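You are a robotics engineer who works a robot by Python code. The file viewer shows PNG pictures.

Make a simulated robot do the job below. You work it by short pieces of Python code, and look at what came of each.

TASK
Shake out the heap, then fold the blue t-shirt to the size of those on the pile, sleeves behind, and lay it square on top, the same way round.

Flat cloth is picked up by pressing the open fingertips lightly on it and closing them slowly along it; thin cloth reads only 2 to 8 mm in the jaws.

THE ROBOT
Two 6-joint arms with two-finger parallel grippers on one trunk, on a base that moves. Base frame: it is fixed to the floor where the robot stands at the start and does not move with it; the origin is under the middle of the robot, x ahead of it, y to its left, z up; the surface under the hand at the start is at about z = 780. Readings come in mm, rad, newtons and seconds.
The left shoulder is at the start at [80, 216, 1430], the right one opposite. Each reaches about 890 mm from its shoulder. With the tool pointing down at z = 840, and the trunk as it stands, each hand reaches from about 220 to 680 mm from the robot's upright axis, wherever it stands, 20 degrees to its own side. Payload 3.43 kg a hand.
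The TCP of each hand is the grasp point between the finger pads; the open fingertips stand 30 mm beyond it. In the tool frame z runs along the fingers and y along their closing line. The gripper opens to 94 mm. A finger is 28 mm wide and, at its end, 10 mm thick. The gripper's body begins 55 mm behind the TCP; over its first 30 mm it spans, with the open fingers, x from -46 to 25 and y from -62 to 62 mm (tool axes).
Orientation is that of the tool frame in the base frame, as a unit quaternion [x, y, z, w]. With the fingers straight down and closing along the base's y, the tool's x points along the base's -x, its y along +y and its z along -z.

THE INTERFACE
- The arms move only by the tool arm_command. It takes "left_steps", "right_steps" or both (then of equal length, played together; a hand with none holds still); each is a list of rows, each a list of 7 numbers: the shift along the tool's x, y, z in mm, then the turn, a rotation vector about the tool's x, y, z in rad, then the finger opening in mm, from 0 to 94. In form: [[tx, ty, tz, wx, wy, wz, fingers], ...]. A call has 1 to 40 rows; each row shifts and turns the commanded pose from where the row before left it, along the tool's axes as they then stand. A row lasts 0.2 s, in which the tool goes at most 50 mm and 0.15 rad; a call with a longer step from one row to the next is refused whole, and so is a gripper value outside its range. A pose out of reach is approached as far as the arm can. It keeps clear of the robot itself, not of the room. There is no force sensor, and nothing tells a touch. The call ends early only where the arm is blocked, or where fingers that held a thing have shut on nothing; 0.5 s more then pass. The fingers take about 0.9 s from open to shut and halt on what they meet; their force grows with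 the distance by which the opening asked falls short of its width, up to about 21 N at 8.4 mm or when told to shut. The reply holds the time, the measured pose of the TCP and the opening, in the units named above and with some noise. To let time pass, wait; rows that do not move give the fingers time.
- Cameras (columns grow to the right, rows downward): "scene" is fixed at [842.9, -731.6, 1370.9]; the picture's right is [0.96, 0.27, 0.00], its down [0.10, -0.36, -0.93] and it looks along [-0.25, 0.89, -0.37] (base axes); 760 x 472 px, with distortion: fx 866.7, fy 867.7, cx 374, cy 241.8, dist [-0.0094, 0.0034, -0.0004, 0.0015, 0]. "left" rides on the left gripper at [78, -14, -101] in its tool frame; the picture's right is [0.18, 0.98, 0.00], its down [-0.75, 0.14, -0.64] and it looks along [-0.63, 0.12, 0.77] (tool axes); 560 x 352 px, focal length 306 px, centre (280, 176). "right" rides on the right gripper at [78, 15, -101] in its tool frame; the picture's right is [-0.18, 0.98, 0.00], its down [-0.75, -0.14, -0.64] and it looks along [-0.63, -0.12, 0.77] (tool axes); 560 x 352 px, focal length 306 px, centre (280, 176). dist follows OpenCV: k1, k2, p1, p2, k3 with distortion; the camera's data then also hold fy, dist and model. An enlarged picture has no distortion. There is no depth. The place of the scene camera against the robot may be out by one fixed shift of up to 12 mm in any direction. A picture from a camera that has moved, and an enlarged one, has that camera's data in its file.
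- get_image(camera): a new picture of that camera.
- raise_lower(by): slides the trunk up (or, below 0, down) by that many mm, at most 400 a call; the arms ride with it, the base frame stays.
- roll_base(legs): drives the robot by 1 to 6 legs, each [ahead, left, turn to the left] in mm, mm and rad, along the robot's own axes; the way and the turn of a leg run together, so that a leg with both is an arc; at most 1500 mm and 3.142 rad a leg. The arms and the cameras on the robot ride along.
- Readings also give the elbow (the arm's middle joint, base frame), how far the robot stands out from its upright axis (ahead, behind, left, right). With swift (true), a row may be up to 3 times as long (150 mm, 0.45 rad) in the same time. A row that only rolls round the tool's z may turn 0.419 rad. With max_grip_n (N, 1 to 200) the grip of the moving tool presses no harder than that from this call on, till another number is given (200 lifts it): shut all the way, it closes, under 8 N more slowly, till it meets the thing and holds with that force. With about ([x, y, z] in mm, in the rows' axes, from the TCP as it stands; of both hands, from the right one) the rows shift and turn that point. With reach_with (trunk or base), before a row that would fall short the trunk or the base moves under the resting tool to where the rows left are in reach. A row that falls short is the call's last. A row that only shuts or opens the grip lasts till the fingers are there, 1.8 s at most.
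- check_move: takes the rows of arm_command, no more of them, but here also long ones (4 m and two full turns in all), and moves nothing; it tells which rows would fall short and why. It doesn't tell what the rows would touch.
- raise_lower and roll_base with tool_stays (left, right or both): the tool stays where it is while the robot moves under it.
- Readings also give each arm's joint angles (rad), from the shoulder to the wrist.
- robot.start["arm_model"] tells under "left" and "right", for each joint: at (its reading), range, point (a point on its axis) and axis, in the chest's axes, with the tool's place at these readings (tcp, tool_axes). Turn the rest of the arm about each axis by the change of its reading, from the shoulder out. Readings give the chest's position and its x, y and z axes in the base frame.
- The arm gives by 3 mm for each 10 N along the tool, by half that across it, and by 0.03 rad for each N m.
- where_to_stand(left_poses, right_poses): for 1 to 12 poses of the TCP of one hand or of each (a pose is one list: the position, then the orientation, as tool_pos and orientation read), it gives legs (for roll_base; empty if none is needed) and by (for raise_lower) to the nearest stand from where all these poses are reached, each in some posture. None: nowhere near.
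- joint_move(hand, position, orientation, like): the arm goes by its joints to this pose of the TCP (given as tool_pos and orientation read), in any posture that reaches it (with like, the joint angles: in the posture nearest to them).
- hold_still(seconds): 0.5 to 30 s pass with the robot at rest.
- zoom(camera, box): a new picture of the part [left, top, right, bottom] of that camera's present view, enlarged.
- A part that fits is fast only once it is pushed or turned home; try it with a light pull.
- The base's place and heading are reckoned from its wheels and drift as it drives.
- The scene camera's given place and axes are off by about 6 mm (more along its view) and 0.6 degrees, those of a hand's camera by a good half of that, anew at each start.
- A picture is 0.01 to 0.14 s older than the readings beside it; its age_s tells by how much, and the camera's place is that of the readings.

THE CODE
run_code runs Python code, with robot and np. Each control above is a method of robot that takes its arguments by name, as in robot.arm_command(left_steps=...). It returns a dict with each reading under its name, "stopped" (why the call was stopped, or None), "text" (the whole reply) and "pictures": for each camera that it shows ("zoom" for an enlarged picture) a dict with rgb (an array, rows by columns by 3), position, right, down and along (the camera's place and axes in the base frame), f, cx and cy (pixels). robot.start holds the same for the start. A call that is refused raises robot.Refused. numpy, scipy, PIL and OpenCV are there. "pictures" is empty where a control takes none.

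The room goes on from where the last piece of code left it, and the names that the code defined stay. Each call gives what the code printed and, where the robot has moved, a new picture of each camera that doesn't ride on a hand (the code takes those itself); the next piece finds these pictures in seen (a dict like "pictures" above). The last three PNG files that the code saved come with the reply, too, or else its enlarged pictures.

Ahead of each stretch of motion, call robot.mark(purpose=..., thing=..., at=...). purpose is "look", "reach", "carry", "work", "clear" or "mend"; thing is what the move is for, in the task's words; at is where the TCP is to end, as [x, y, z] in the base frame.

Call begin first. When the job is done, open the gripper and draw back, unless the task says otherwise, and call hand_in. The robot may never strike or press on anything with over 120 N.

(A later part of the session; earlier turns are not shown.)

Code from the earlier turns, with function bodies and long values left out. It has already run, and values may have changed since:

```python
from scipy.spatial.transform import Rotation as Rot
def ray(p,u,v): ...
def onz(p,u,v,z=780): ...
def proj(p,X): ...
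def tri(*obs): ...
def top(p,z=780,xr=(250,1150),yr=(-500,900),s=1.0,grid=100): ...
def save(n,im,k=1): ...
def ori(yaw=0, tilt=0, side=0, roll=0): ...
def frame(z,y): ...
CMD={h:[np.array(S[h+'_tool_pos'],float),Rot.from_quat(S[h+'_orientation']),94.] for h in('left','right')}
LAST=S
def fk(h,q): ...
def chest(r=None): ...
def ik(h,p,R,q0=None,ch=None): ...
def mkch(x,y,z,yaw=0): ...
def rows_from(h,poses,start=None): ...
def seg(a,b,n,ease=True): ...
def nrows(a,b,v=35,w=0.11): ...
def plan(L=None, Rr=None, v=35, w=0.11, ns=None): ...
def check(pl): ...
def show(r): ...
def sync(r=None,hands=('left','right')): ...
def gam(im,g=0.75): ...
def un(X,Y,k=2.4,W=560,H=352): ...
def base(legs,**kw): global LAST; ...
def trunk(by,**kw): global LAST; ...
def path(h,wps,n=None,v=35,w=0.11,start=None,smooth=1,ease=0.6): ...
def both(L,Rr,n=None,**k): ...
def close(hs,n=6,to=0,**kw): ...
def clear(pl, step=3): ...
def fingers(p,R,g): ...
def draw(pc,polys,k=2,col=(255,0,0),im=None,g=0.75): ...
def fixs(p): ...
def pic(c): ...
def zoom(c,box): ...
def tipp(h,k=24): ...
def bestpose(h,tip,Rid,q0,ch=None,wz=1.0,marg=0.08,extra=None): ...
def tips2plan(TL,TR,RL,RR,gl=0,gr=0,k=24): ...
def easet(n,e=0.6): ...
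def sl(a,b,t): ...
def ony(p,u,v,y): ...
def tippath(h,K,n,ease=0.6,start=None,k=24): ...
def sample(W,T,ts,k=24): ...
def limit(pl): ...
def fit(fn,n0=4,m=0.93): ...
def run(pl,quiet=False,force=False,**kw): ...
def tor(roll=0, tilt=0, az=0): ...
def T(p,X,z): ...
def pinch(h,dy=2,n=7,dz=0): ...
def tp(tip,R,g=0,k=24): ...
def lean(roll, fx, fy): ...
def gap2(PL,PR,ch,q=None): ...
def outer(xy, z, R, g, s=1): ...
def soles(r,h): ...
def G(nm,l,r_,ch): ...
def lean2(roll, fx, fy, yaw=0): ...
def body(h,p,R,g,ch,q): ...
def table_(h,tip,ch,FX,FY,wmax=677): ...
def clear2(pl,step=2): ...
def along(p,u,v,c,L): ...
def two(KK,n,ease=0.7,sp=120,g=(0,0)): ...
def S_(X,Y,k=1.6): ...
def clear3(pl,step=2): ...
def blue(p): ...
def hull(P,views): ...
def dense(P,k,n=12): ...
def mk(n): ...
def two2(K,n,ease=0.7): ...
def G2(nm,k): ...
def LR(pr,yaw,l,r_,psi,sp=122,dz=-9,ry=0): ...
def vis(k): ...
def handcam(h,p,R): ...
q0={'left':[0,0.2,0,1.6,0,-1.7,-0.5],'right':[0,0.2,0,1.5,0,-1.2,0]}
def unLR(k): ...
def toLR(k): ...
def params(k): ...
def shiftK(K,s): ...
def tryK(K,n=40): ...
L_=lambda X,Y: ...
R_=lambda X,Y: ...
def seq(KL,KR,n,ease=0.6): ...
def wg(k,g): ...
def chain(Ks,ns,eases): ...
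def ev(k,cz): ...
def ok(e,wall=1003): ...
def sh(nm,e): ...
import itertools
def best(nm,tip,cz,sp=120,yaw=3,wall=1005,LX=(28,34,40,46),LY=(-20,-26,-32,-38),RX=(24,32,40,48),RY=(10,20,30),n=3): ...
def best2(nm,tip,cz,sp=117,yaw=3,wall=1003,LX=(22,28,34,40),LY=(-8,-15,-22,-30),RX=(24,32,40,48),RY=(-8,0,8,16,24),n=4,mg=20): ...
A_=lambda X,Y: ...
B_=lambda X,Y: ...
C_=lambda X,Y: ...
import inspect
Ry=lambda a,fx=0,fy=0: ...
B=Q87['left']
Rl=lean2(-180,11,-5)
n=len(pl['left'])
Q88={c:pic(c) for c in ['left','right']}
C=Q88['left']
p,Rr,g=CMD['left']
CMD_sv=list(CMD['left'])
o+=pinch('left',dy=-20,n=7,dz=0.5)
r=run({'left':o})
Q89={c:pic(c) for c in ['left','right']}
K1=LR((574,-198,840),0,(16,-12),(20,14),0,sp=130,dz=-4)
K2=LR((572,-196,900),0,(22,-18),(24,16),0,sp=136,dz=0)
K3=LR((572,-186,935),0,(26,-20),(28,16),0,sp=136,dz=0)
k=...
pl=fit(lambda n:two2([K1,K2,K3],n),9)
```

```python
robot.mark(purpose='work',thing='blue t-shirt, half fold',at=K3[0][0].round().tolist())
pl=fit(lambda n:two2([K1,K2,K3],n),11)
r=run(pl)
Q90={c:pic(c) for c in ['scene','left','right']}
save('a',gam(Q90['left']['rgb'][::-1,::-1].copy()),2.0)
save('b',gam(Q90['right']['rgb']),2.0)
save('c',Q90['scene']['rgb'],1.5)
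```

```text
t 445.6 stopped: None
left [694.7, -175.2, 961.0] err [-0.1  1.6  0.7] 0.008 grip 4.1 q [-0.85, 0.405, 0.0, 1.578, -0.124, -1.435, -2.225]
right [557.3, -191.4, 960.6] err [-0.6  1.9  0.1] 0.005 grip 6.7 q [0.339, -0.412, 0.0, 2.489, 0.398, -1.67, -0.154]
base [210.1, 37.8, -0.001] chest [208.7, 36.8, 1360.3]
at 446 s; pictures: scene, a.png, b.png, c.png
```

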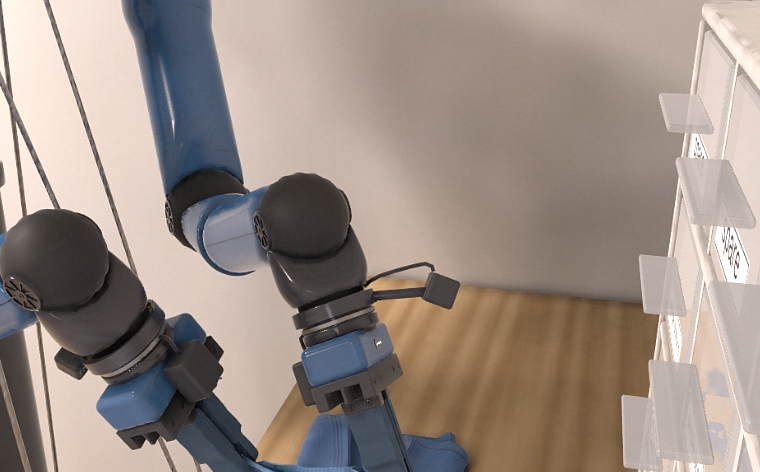

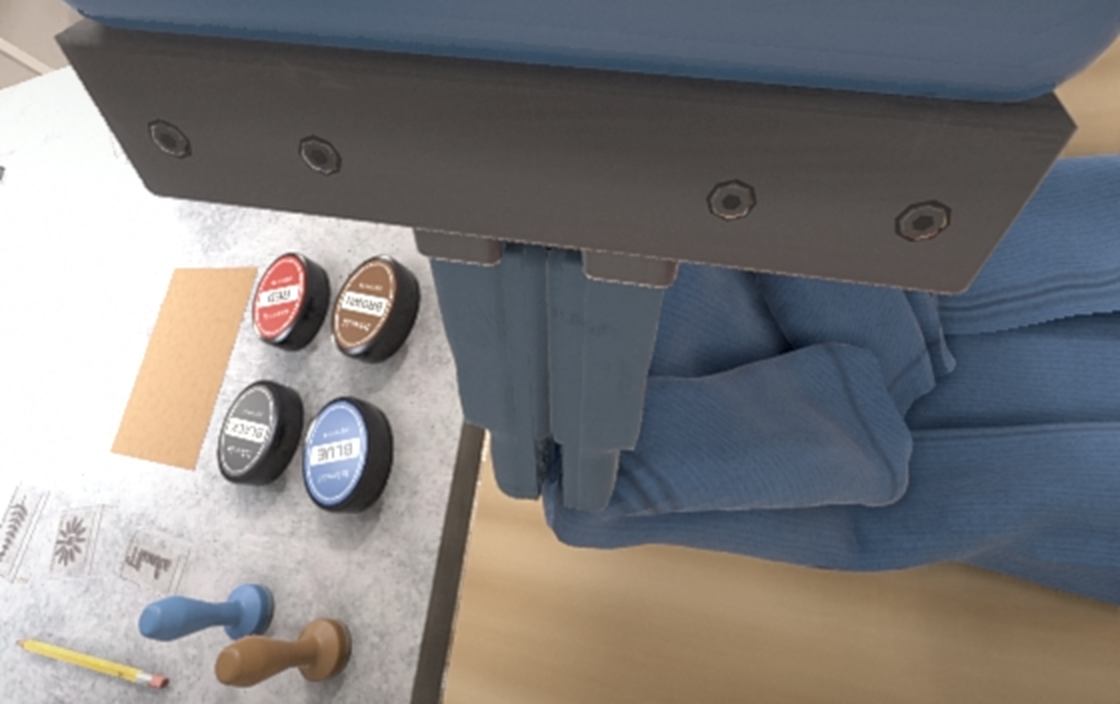

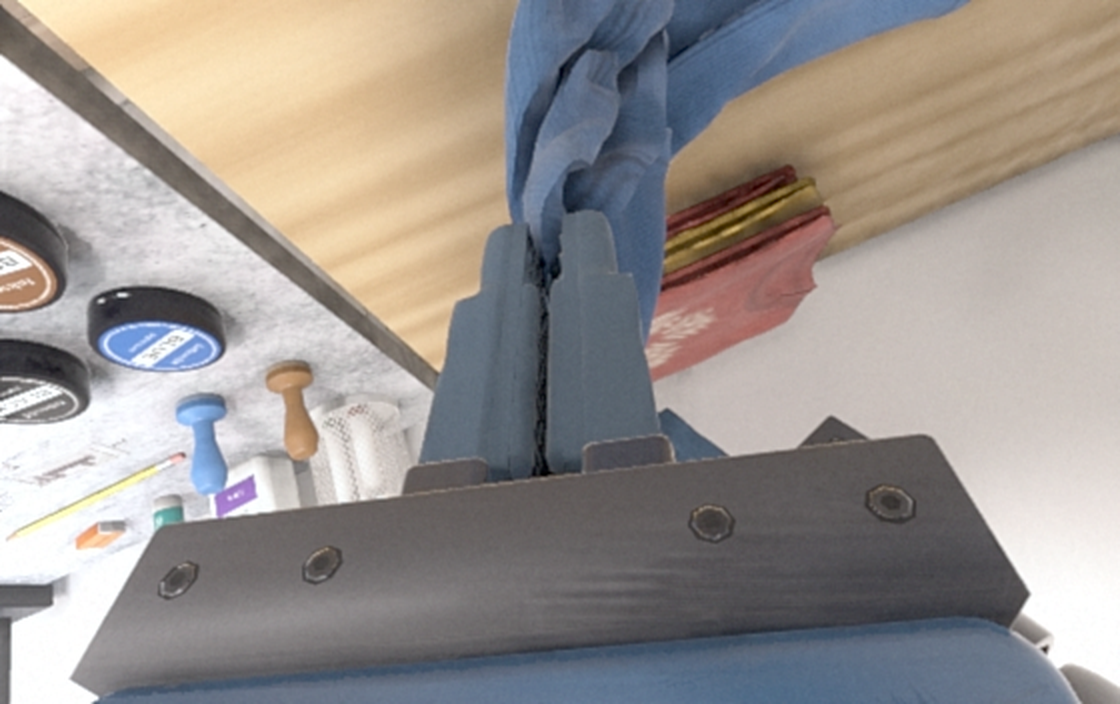

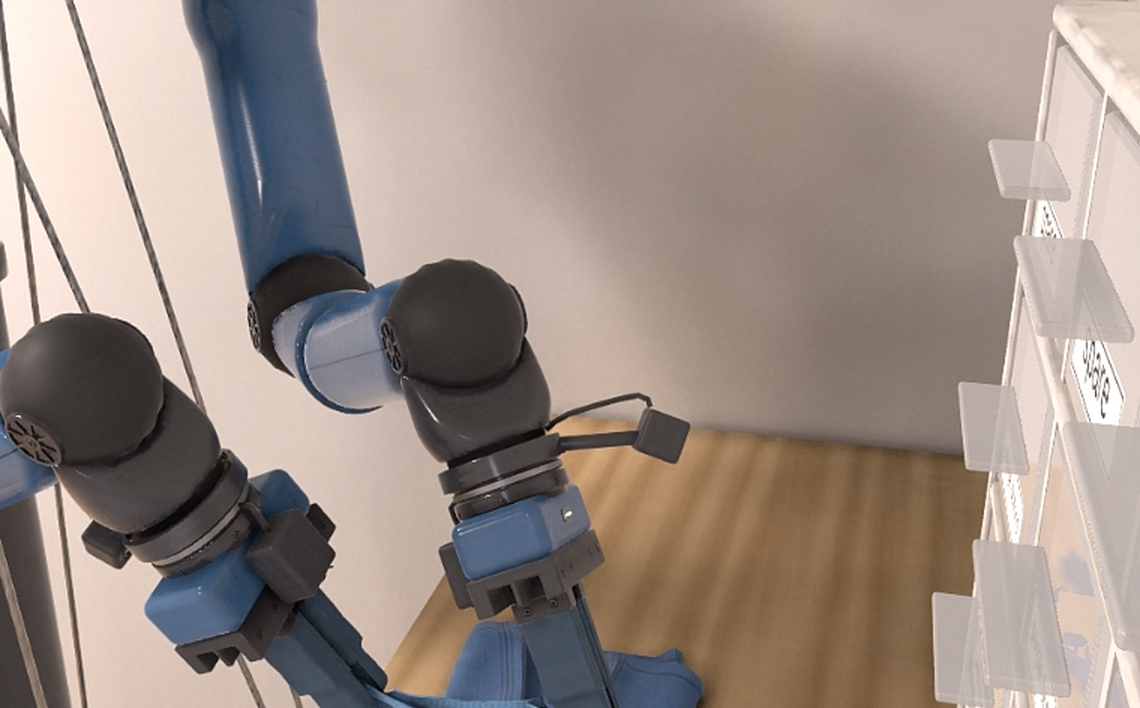

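```python
Z=zoom('scene',[200,370,480,472]);save('c',Z['rgb'],1.5)
print([onz(Q90['scene'],u/1.5,v/1.5,z).round() for u,v,z in [(490,621,795),(610,652,784),(675,650,790),(700,685,786)]])
K4=LR((566,-110,936),1,(24,-20),(28,14),0,sp=134,dz=0)
K5=LR((560,-40,915),2,(22,-20),(28,10),0,sp=134,dz=0)
for nm,k in (('K4',K4),('K5',K5)): G2(nm,k)
robot.mark(purpose='work',thing='blue t-shirt, half fold',at=K5[0][0].round().tolist())
pl=fit(lambda n:two2([K4,K5],n),9)
clear2(pl,2)
r=run(pl)
Q91={c:pic(c) for c in ['scene','left','right']}
save('a',np.vstack([gam(Q91['left']['rgb'][::-1,::-1].copy()),gam(Q91['right']['rgb'])]),1.8)
Z=zoom('scene',[230,290,520,472]);save('b',gam(Z['rgb']),1.6)
```

```text
[array([545., 112., 795.]), array([644., 112., 784.]), array([694., 120., 790.]), array([720.,  86., 786.])]
K4       gap  52 xmax  745 zminL  972 zminR  971 yminR -240 err 0.0 0.0 wd 481 281 [-0.74  0.26  0.    1.81 -0.05 -1.53 -2.32] [-0.1  -0.46  0.    2.52  0.17 -1.55  0.19]
K5       gap  43 xmax  744 zminL  958 zminR  965 yminR -284 err 0.0 0.0 wd 451 308 [-0.6   0.13  0.    1.92  0.03 -1.54 -2.43] [-0.55 -0.41  0.    2.43 -0.1  -1.52  0.54]
gaps [54. 54. 51. 46. 43. 43.] xmax 748 ymin -284 err 0.0 0.0 wdL 528
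t 448.6 stopped: None
left [682.1, -24.7, 942.0] err [-0.3  1.5  0.9] 0.005 grip 4.1 q [-0.595, 0.122, 0.0, 1.934, 0.037, -1.538, -2.435]
right [546.0, -44.1, 940.6] err [-0.1  1.  -0.5] 0.007 grip 6.7 q [-0.555, -0.412, 0.0, 2.433, -0.099, -1.51, 0.546]
base [210.1, 37.8, -0.001] chest [208.6, 36.7, 1360.3]
at 449 s; pictures: scene, c.png, a.png, b.png
```

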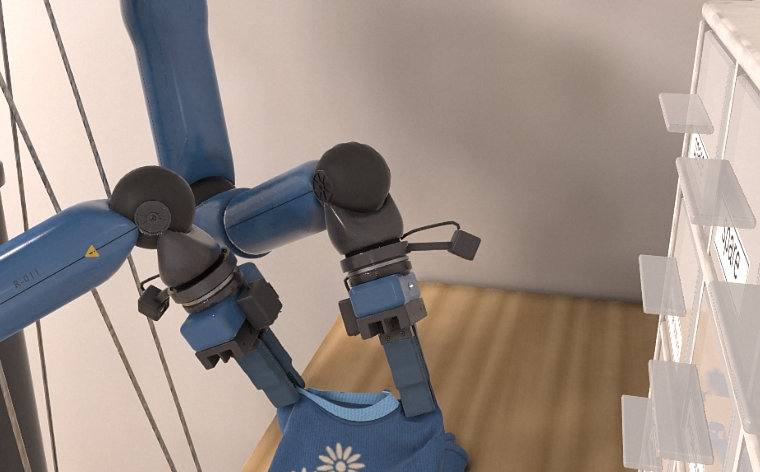

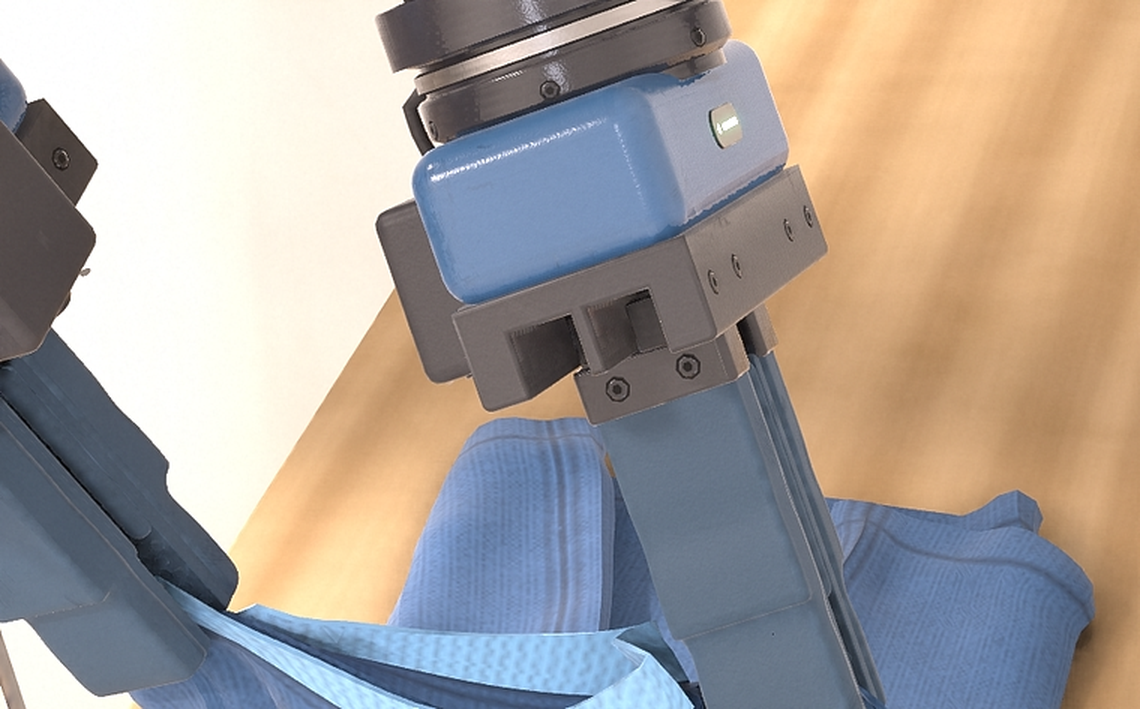

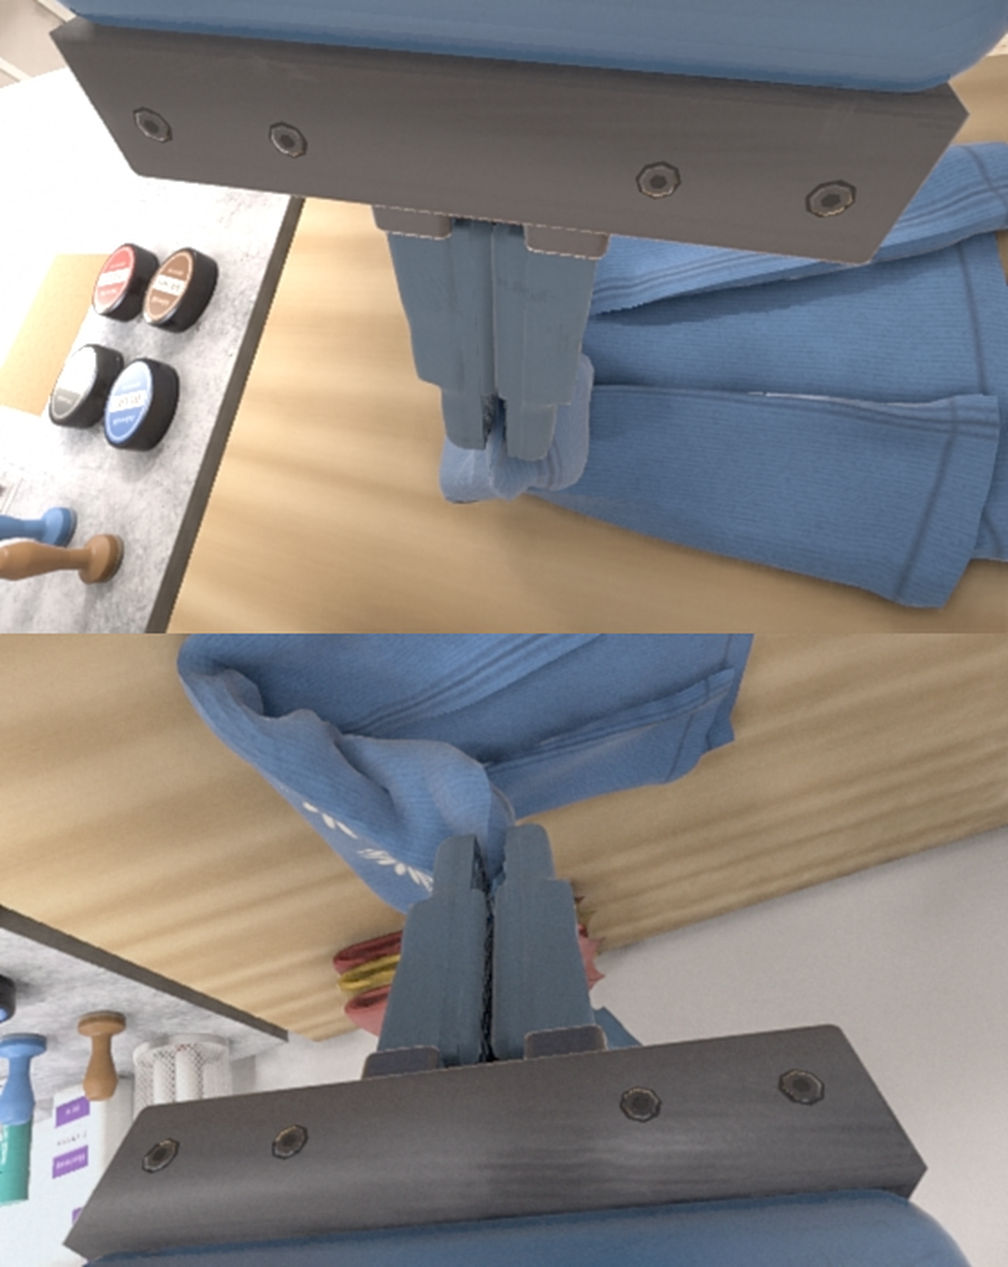

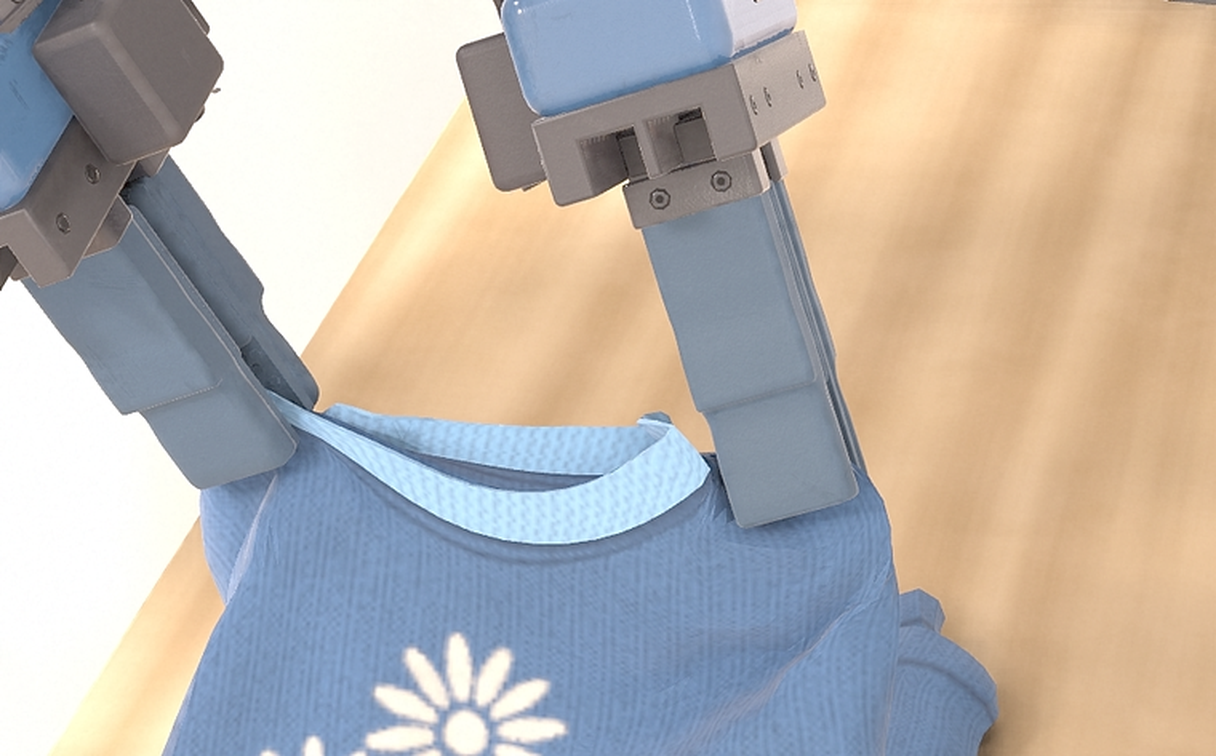

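```python
save('a',np.hstack([gam(top(Q91['left'],786,(480,780),(-160,160),2.1,20)),gam(top(Q91['right'],786,(480,780),(-160,160),2.1,20))]))
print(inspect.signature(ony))
Zs=Z
for nm,(u,v) in dict(farneck=(665,418),farcollarout=(710,470),collarlow=(545,545),flower=(465,733),nearcollar=(335,408),nearedge=(203,500),faredge=(890,560),farShTop=(712,455)).items():
    print(nm,np.round(ony(Zs,u/1.6,v/1.6,-40)))
print(tipp('left',30),tipp('right',30))
```

```text
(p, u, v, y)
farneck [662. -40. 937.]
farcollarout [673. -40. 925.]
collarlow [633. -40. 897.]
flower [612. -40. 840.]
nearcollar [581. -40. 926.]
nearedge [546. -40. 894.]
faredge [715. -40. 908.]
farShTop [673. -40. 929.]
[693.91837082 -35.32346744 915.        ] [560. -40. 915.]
at 449 s; pictures: a.png
```

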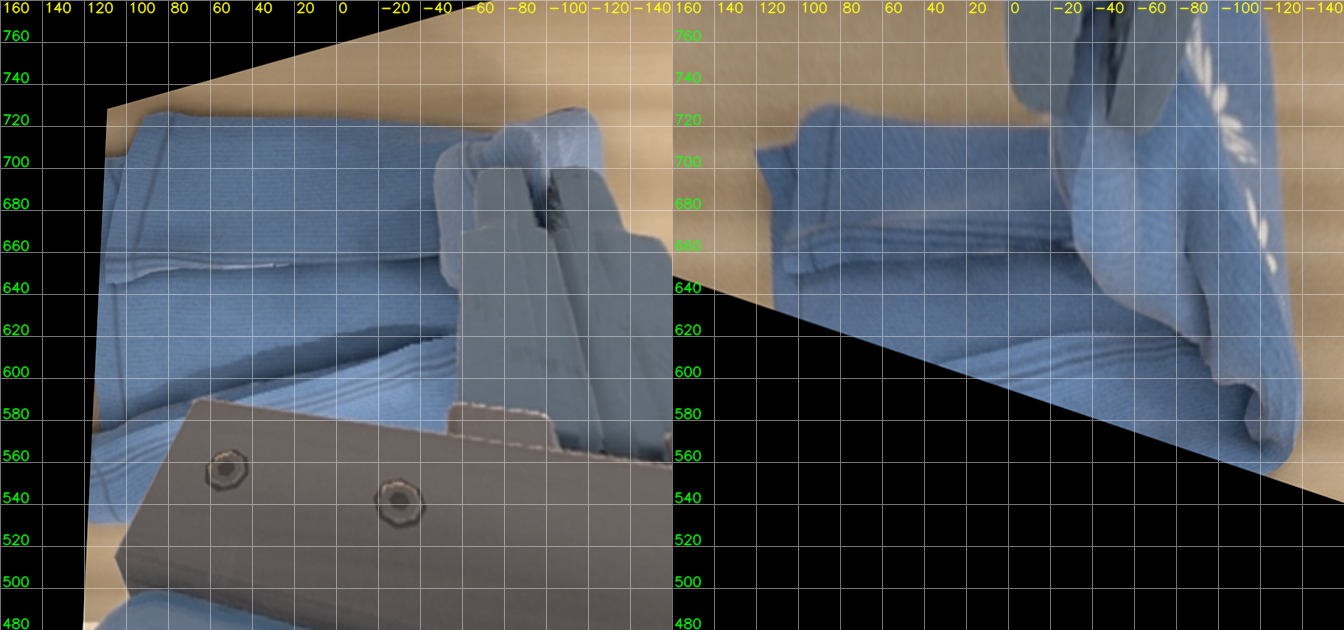

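```python
ch=chest();qL=np.array(LAST['left_joint angles']);qR=np.array(LAST['right_joint angles'])
q0['left']=qL.copy();q0['right']=qR.copy()
Ls=[];Rs=[]
for roll,lx,ly in [(-180,x,y) for x in (0,8,16) for y in (-9,-20,-30,-40)]+[(-160,0,-9),(-160,0,-30),(-160,0,-44)]:
    k=tp((703,104,786),lean2(roll,lx,ly),50,30);b=body('left',k[0],k[1],50,ch,qL)
    if b[1]<.5: Ls.append(((roll,lx,ly),b))
for rx,ry in itertools.product((10,18,26,34),(-9,8,22)):
    k=tp((574,100,786),lean2(0,rx,ry),50,30);b=body('right',k[0],k[1],50,ch,qR)
    if b[1]<.5: Rs.append(((rx,ry),b))
print([r_ for r_,b in Rs])
for l,a in Ls:
    print(l,a[0][5:].round(2),[int((np.linalg.norm(a[2][:,None]-b[2][None],axis=2)-a[3][:,None]-b[3][None]).min()) for r_,b in Rs])
print([(r_,b[0].round(2).tolist()) for r_,b in Rs[:3]])
```

```text
[(10, -9), (10, 8), (10, 22), (18, -9), (18, 8), (18, 22), (26, -9), (26, 8), (26, 22), (34, -9), (34, 8), (34, 22)]
(-180, 0, -9) [-1.66 -2.86] [-41, 19, 46, -34, 26, 49, -27, 32, 53, -16, 37, 57]
(-180, 0, -20) [-1.62 -2.95] [-15, 40, 66, -11, 44, 67, -7, 47, 70, 0, 52, 73]
(-180, 8, -9) [-1.54 -2.84] [-47, 13, 41, -38, 20, 45, -31, 27, 48, -22, 33, 53]
(-180, 8, -20) [-1.49 -2.93] [-19, 37, 60, -14, 40, 64, -9, 43, 66, -3, 49, 69]
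(-180, 16, -9) [-1.4  -2.81] [-54, 5, 35, -44, 13, 39, -36, 21, 42, -27, 27, 48]
(-180, 16, -20) [-1.34 -2.91] [-23, 31, 43, -18, 35, 55, -13, 38, 60, -7, 45, 64]
(-160, 0, -9) [-1.66 -2.51] [-41, 19, 46, -34, 26, 49, -27, 32, 53, -16, 37, 57]
(-160, 0, -30) [-1.58 -2.7 ] [8, 54, 80, 9, 57, 84, 10, 59, 85, 14, 63, 86]
(-160, 0, -44) [-1.56 -2.86] [38, 74, 89, 35, 76, 91, 30, 76, 93, 31, 78, 94]
[((10, -9), [-0.91, 0.12, 0.0, 1.6, -0.24, -1.73, 0.86]), ((10, 8), [-0.79, -0.02, 0.0, 1.76, -0.03, -1.52, 0.8]), ((10, 22), [-0.67, -0.12, 0.0, 1.82, 0.19, -1.33, 0.69])]
at 449 s; pictures: none, as the robot has not moved
```

```python
K6=LR((571,30,884),2,(16,-20),(24,8),0,sp=134,dz=0)
K7=LR((574,84,832),2,(10,-20),(20,6),0,sp=133,dz=0)
K8=LR((574,100,804),2,(8,-20),(18,4),0,sp=133,dz=-3)
for nm,k in (('K6',K6),('K7',K7),('K8',K8)): G2(nm,k)
robot.mark(purpose='work',thing='blue t-shirt, half fold',at=K8[0][0].round().tolist())
pl=fit(lambda n:two2([K6,K7,K8],n),11)
clear2(pl,2)
r=run(pl)
Q92={c:pic(c) for c in ['scene','left','right']}
save('a',np.vstack([gam(Q92['left']['rgb'][::-1,::-1].copy()),gam(Q92['right']['rgb'])]),1.8)
Z=zoom('scene',[270,340,520,472]);save('b',gam(Z['rgb']),1.6)
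save('c',np.hstack([gam(top(Q92['left'],790,(480,780),(-140,180),2.1,20)),gam(top(Q92['right'],790,(480,780),(-140,180),2.1,20))]))
```

```text
K6       gap  35 xmax  772 zminL  938 zminR  946 yminR -259 err 0.0 0.0 wd 460 369 [-0.38  0.09  0.    1.89  0.19 -1.58 -2.63] [-0.75 -0.23  0.    2.23 -0.17 -1.59  0.71]
K7       gap  31 xmax  791 zminL  889 zminR  900 yminR -227 err 0.0 0.0 wd 494 441 [-0.22  0.09  0.    1.75  0.28 -1.57 -2.81] [-0.86 -0.1   0.    1.96 -0.18 -1.55  0.81]
K8       gap  30 xmax  796 zminL  859 zminR  875 yminR -227 err 0.0 0.0 wd 517 475 [-0.17  0.09  0.    1.65  0.31 -1.52 -2.88] [-0.89 -0.05  0.    1.83 -0.19 -1.52  0.84]
gaps [43. 41. 34. 32. 30. 30. 30.] xmax 796 ymin -284 err 0.0 0.0 wdL 517
t 451.3 stopped: None
left [701.7, 115.6, 829.3] err [-0.7  0.9  0.4] 0.005 grip 4.3 q [-0.173, 0.084, 0.0, 1.658, 0.309, -1.52, -2.885]
right [564.1, 98.6, 832.0] err [-0.7  0.9 -0.5] 0.005 grip 6.7 q [-0.892, -0.049, 0.0, 1.829, -0.192, -1.518, 0.853]
base [210.1, 37.8, -0.001] chest [208.7, 36.9, 1360.3]
at 453 s; pictures: scene, a.png, b.png, c.png
```

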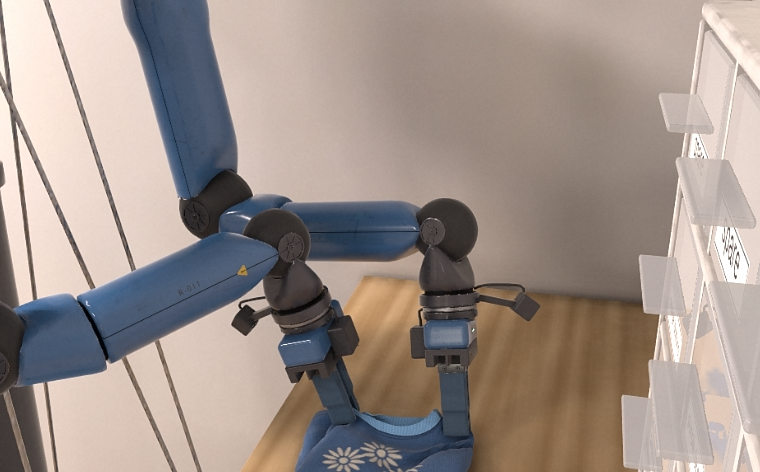

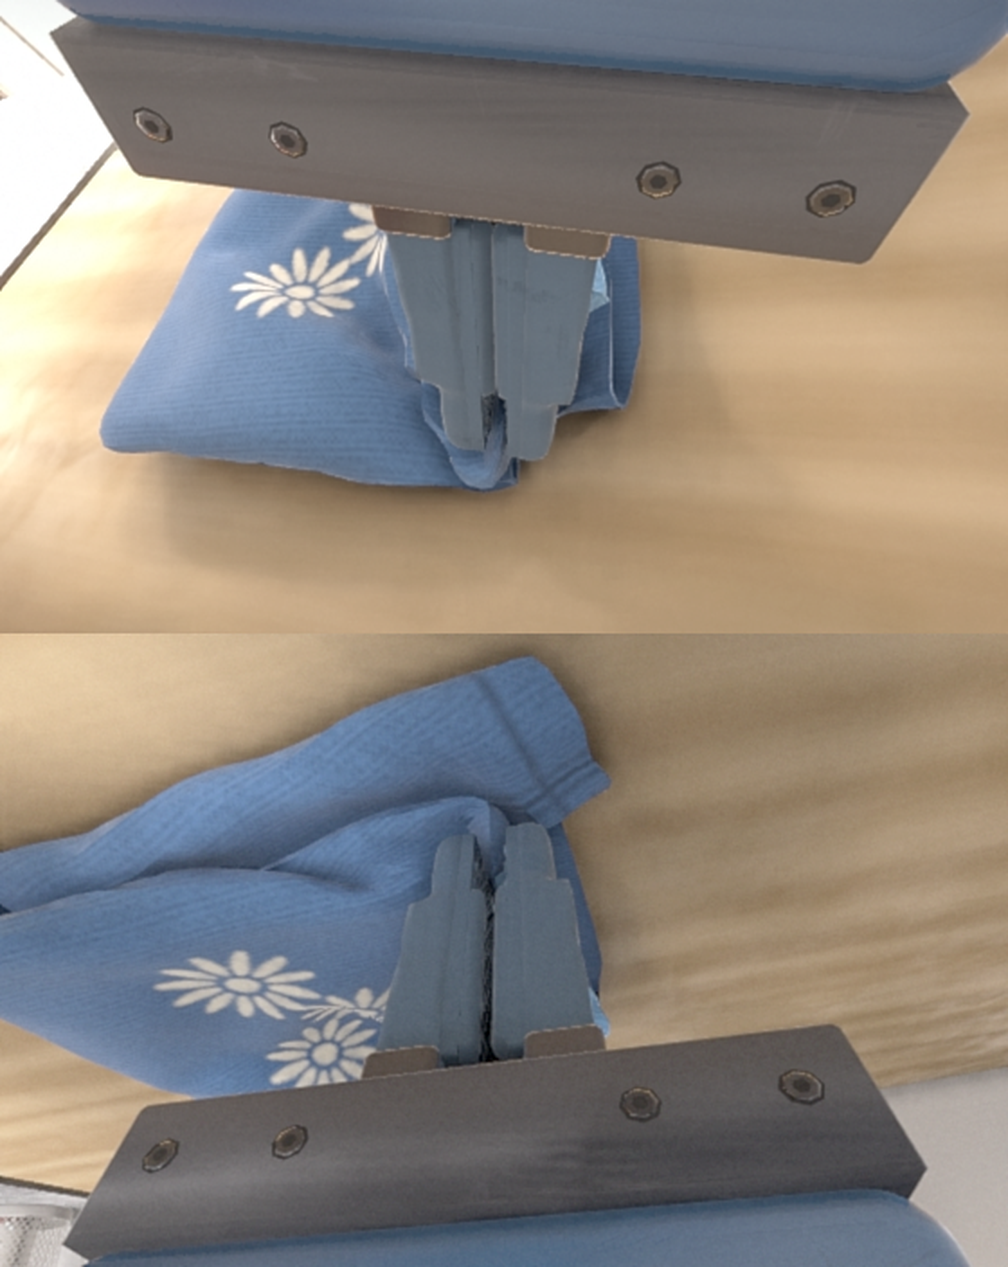

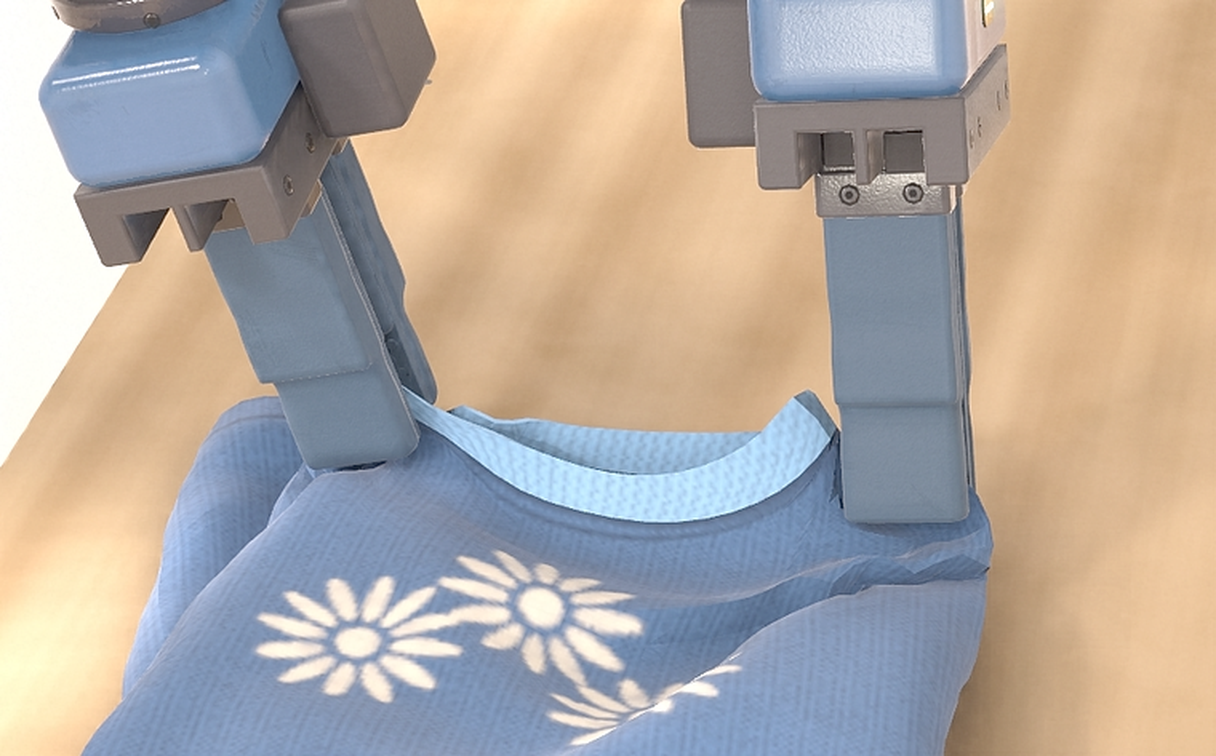

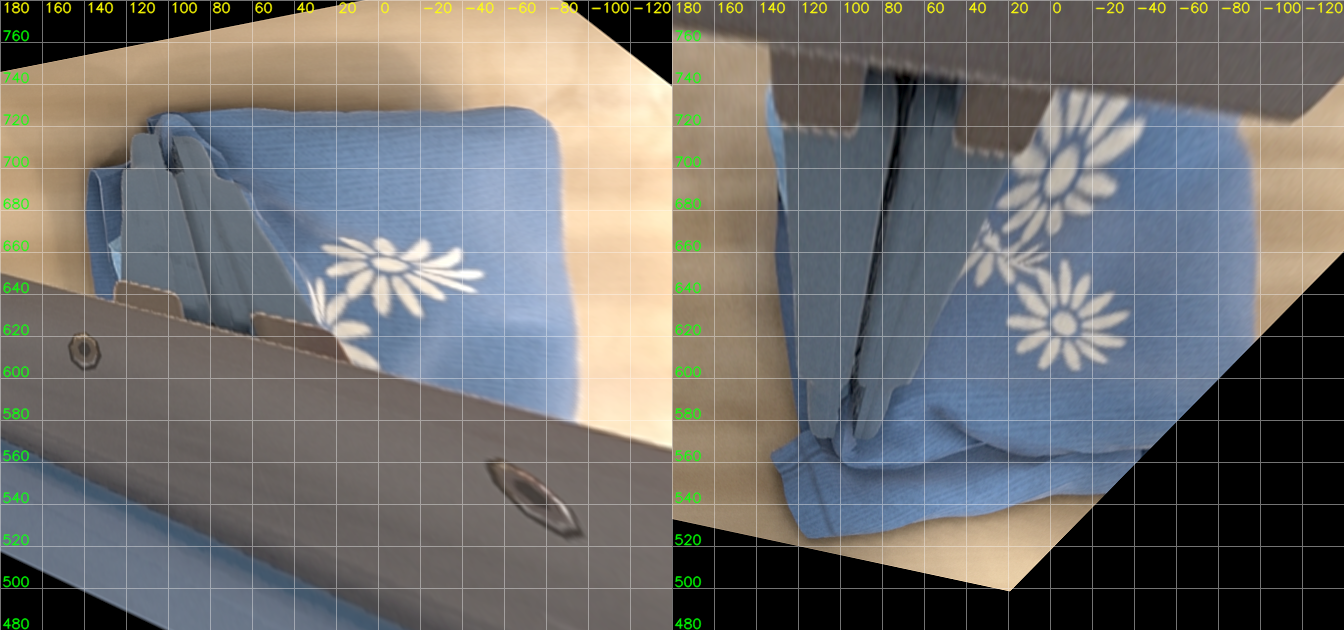

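```python
Rl=lean2(-180,8,-18,2)
robot.mark(purpose='work',thing='blue t-shirt, far shoulder',at=[704,128,822])
a=path('left',[tp((707,114,800),Rl,0,30),tp((708,120,792),Rl,0,30)],4)
r=run({'left':a})
robot.mark(purpose='clear',thing='blue t-shirt, far shoulder',at=[704,150,860])
b=path('left',[tp((708,128,793),Rl,20,30)],3)+[list(tp((708,131,798),Rl,26,30))]
KLs=[tp((706,140,835),lean2(-176,8,-18,2),28,30),tp((660,160,860),lean(-135,4,-18),28,30),tp((580,135,850),lean(-90,0,-14),28,30)]
KRs=[tp((574,92,820),lean2(0,18,10),0,30),tp((574,62,850),lean2(0,18,24),0,30),tp((574,35,862),lean2(0,18,30),0,30)]
for i in range(3): G2(str(i),(KLs[i],KRs[i]))
r=run({'left':b})
pl=fit(lambda n:{'left':path('left',KLs,n),'right':path('right',KRs,n)},10)
print(len(pl['left']));clear2(pl,2)
Q93={c:pic(c) for c in ['scene','left','right']}
save('a',gam(Q93['left']['rgb'][::-1,::-1].copy()),2)
```

```text
t 454.1 stopped: None
left [702.6, 129.9, 822.0] err [-0.9  0.9  1.7] 0.005 grip 4.3 q [-0.152, 0.084, 0.0, 1.641, 0.281, -1.52, -2.915]
right [564.0, 98.5, 832.4] err [-0.8  0.8 -0.1] 0.005 grip 6.7 q [-0.892, -0.049, 0.0, 1.831, -0.192, -1.518, 0.852]
base [210.1, 37.8, -0.001] chest [208.1, 36.7, 1360.4]
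0        gap  62 xmax  794 zminL  896 zminR  885 yminR -228 err 0.0 0.0 wd 490 450 [-0.1   0.09  0.    1.77  0.29 -1.66 -2.85] [-0.83 -0.1   0.    1.93 -0.12 -1.49  0.84]
1        gap  95 xmax  727 zminL  923 zminR  897 yminR -258 err 0.0 0.0 wd 451 403 [-0.05  0.03  0.    1.92  0.32 -1.85 -2.2 ] [-0.62 -0.25  0.    2.1   0.14 -1.36  0.68]
2        gap  71 xmax  644 zminL  927 zminR  901 yminR -261 err 0.0 0.0 wd 410 387 [-0.2  -0.13  0.    2.08  0.25 -1.88 -1.28] [-0.45 -0.32  0.    2.16  0.31 -1.33  0.54]
t 455.6 stopped: None
left [703.4, 140.6, 826.2] err [-0.1  0.6 -0.1] 0.001 grip 26.1 q [-0.126, 0.084, 0.0, 1.656, 0.284, -1.545, -2.936]
right [564.3, 98.6, 832.2] err [-0.5  0.9 -0.3] 0.005 grip 6.7 q [-0.892, -0.049, 0.0, 1.831, -0.192, -1.518, 0.852]
base [210.1, 37.8, -0.001] chest [208.9, 36.9, 1360.3]
16
gaps [46. 60. 71. 72. 68. 59. 62. 69. 71.] xmax 796 ymin -261 err 0.0 0.0 wdL 505
at 456 s; pictures: scene, a.png
```

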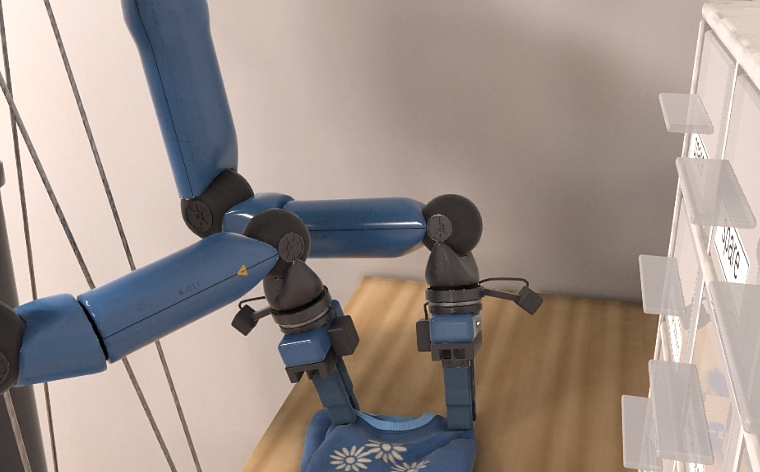

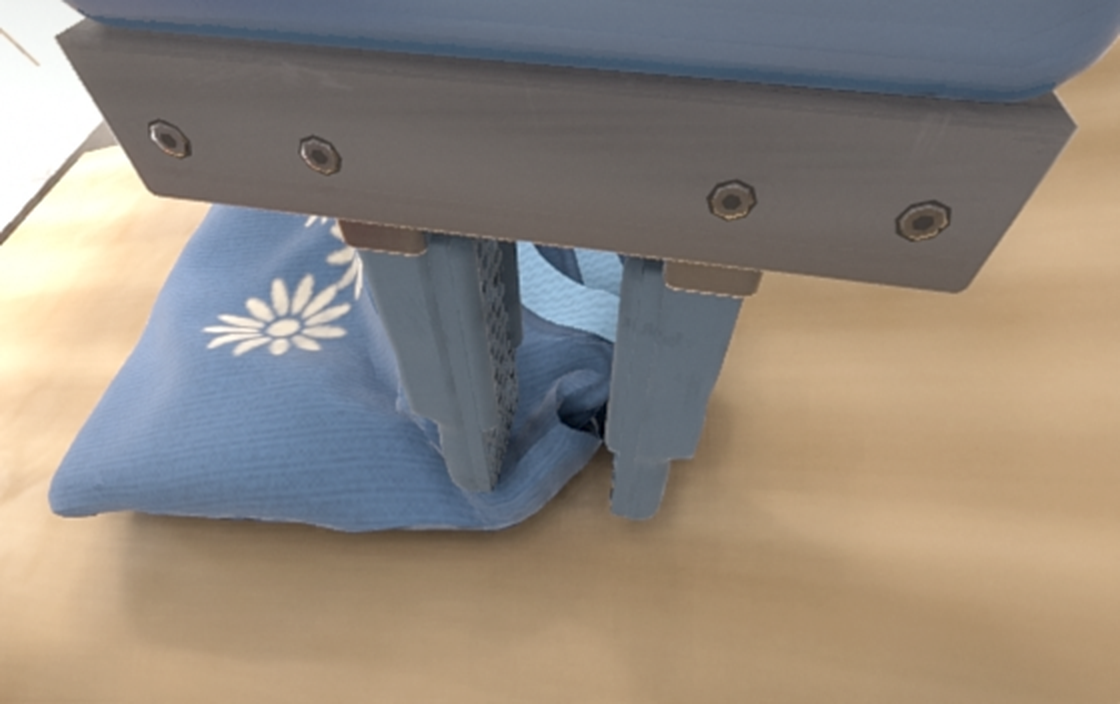

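```python
KRs=[tp((578,95,816),lean2(0,18,10),0,30),tp((590,78,835),lean2(0,18,22),0,30),tp((600,60,846),lean2(0,18,30),0,30)]
KLs=[tp((706,146,835),lean2(-176,8,-18,2),28,30),tp((660,172,856),lean(-135,4,-18),28,30),tp((570,135,845),lean(-90,0,-14),28,30)]
for i in range(3): G2(str(i),(KLs[i],KRs[i]))
pl=fit(lambda n:{'left':path('left',KLs,n),'right':path('right',KRs,n)},10)
print(len(pl['left']));clear2(pl,2)
robot.mark(purpose='mend',thing='blue t-shirt, near hem flap',at=KLs[-1][0].round().tolist())
r=run(pl)
Q94={c:pic(c) for c in ['scene','left','right']}
save('a',gam(Q94['left']['rgb'][::-1,::-1].copy()),2.4)
save('b',gam(Q94['right']['rgb']),2)
save('c',np.hstack([gam(top(Q94['left'],788,(480,780),(-60,200),2.5,20)),gam(top(Q94['right'],788,(480,780),(-60,200),2.5,20))]))
```

```text
0        gap  65 xmax  794 zminL  896 zminR  881 yminR -227 err 0.0 0.0 wd 489 456 [-0.09  0.09  0.    1.77  0.29 -1.67 -2.87] [-0.83 -0.09  0.    1.9  -0.12 -1.47  0.84]
1        gap  80 xmax  727 zminL  919 zminR  885 yminR -244 err 0.0 0.0 wd 453 429 [-0.02  0.02  0.    1.92  0.33 -1.85 -2.23] [-0.65 -0.18  0.    2.01  0.1  -1.35  0.71]
2        gap  40 xmax  634 zminL  922 zminR  885 yminR -249 err 0.0 0.0 wd 406 420 [-0.21 -0.17  0.    2.09  0.25 -1.87 -1.28] [-0.49 -0.23  0.    2.04  0.29 -1.28  0.57]
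16
gaps [47. 64. 70. 69. 61. 46. 41. 40. 40.] xmax 796 ymin -249 err 0.0 0.0 wdL 505
t 459.7 stopped: None
left [569.5, 143.4, 874.4] err [-0.5  1.1  0.3] 0.004 grip 26.1 q [-0.206, -0.169, 0.0, 2.098, 0.246, -1.866, -1.283]
right [589.8, 46.4, 869.9] err [-0.9  0.7 -0.8] 0.007 grip 6.7 q [-0.501, -0.232, 0.0, 2.042, 0.279, -1.274, 0.578]
base [210.1, 37.8, -0.001] chest [208.4, 36.8, 1360.3]
at 460 s; pictures: scene, a.png, b.png, c.png
```

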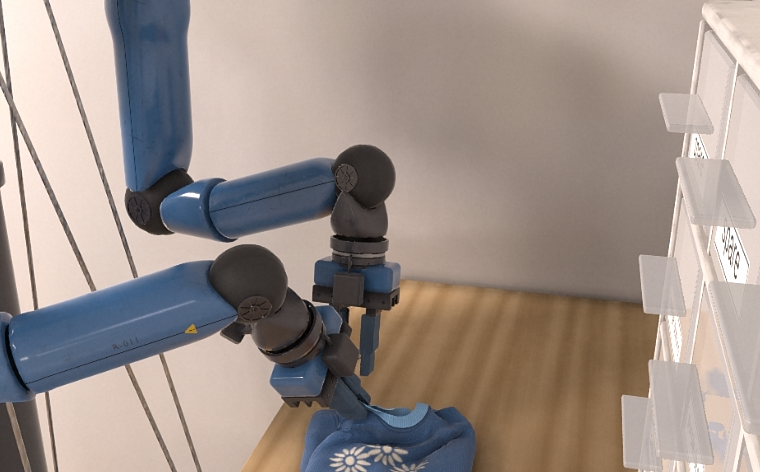

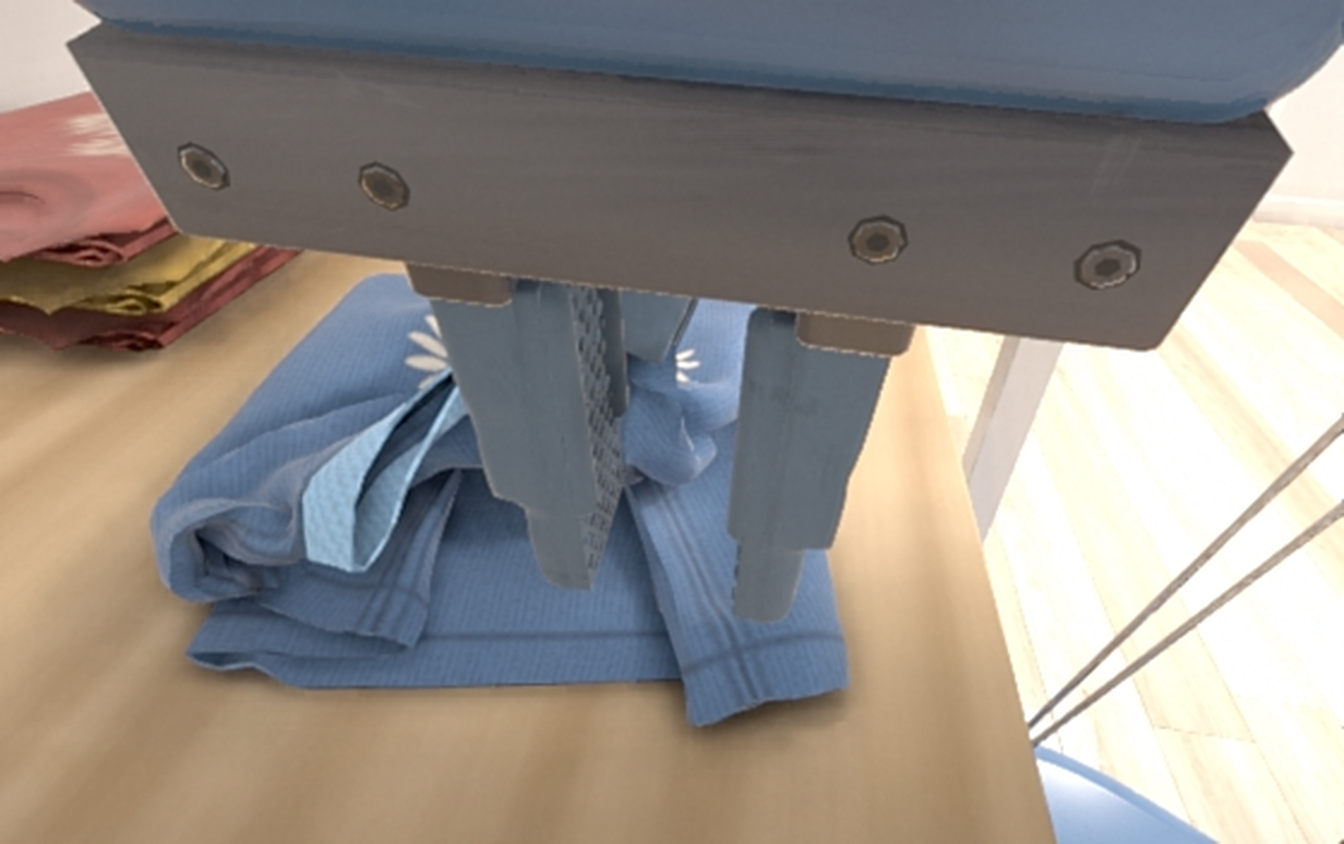

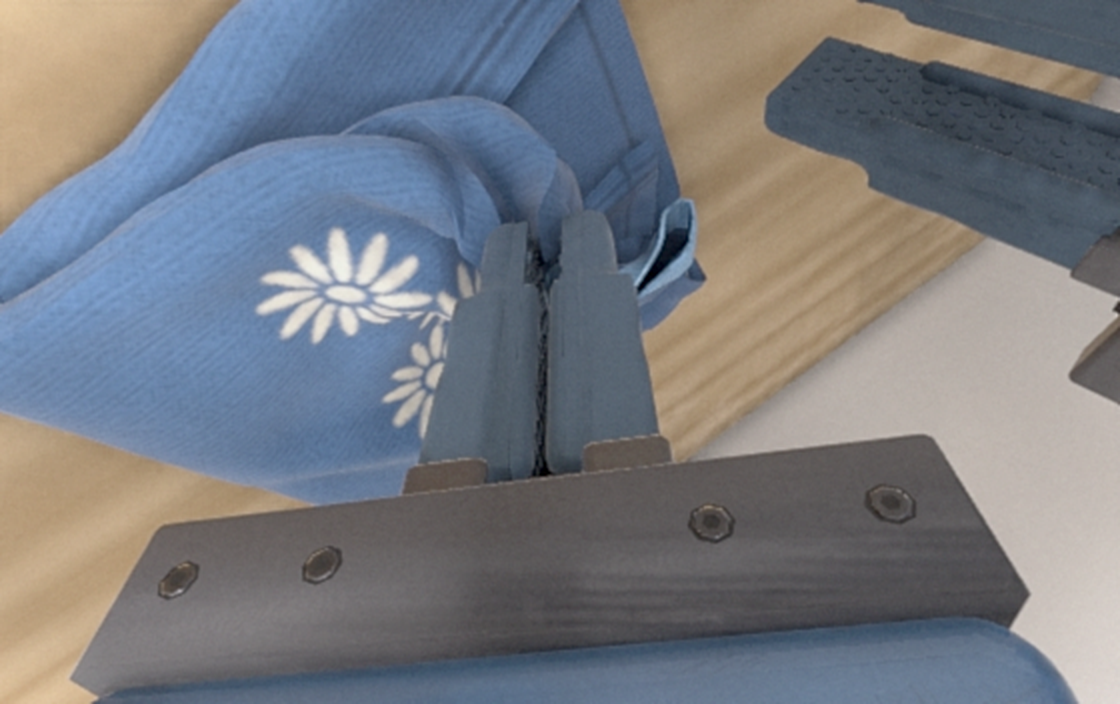

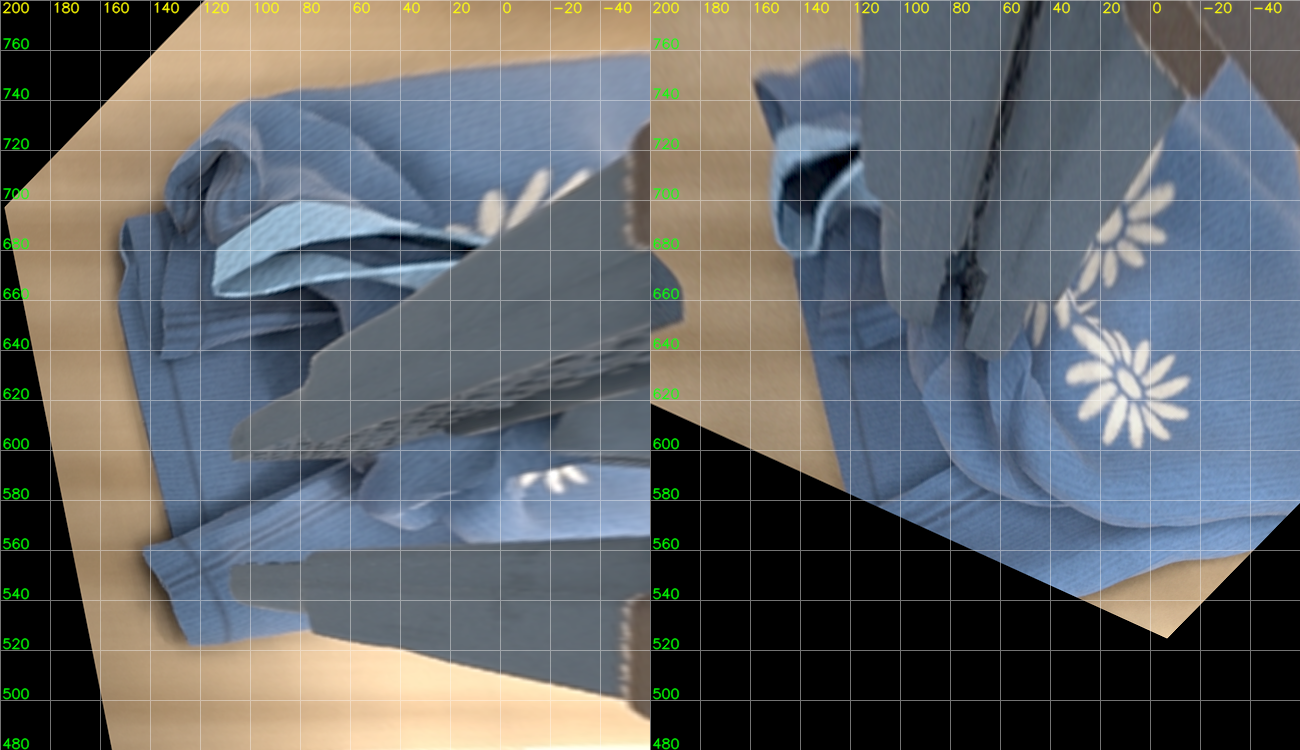

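```python
Rp=Rot.from_euler('z',20,degrees=True)*lean(-90,-3,-8)
k=outer((574,123),785.8,Rp,28,1)
G2('p',(k,CMD['right']))
robot.mark(purpose='mend',thing='blue t-shirt, near hem flap',at=k[0].round().tolist())
pl=fit(lambda n:{'left':path('left',[(k[0]+[0,3,24],Rp,28),(k[0],Rp,28)],n)},5)
n=len(pl['left']);clear2({'left':pl['left'],'right':[CMD['right']]*n},2)
for nm,t,R_ in [('up',(548,130,848),lean(-90,2,-14)),('mid',(585,134,835),lean(-90,6,-16)),('end',(612,136,788),lean(-90,8,-16))]:
    G2(nm,(tp(t,R_,0,30),CMD['right']))
```

```text
p        gap  23 xmax  626 zminL  865 zminR  885 yminR -248 err 0.0 0.0 wd 448 421 [-0.35 -0.18  0.    1.94  0.14 -1.7  -0.85] [-0.49 -0.23  0.    2.04  0.29 -1.28  0.57]
gaps [36. 27. 23. 23.] xmax 633 ymin -248 err 0.0 0.0 wdL 448
up       gap  35 xmax  609 zminL  924 zminR  885 yminR -248 err 0.0 0.0 wd 385 421 [-0.25 -0.24  0.    2.17  0.24 -1.82 -1.25] [-0.49 -0.23  0.    2.04  0.29 -1.28  0.57]
mid      gap  44 xmax  639 zminL  906 zminR  885 yminR -248 err 0.0 0.0 wd 409 421 [-0.19 -0.2   0.    2.08  0.26 -1.72 -1.32] [-0.49 -0.23  0.    2.04  0.29 -1.28  0.57]
end      gap  45 xmax  662 zminL  857 zminR  885 yminR -248 err 0.0 0.0 wd 457 421 [-0.17 -0.17  0.    1.9   0.25 -1.54 -1.38] [-0.49 -0.23  0.    2.04  0.29 -1.28  0.57]
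at 460 s; pictures: none, as the robot has not moved
```

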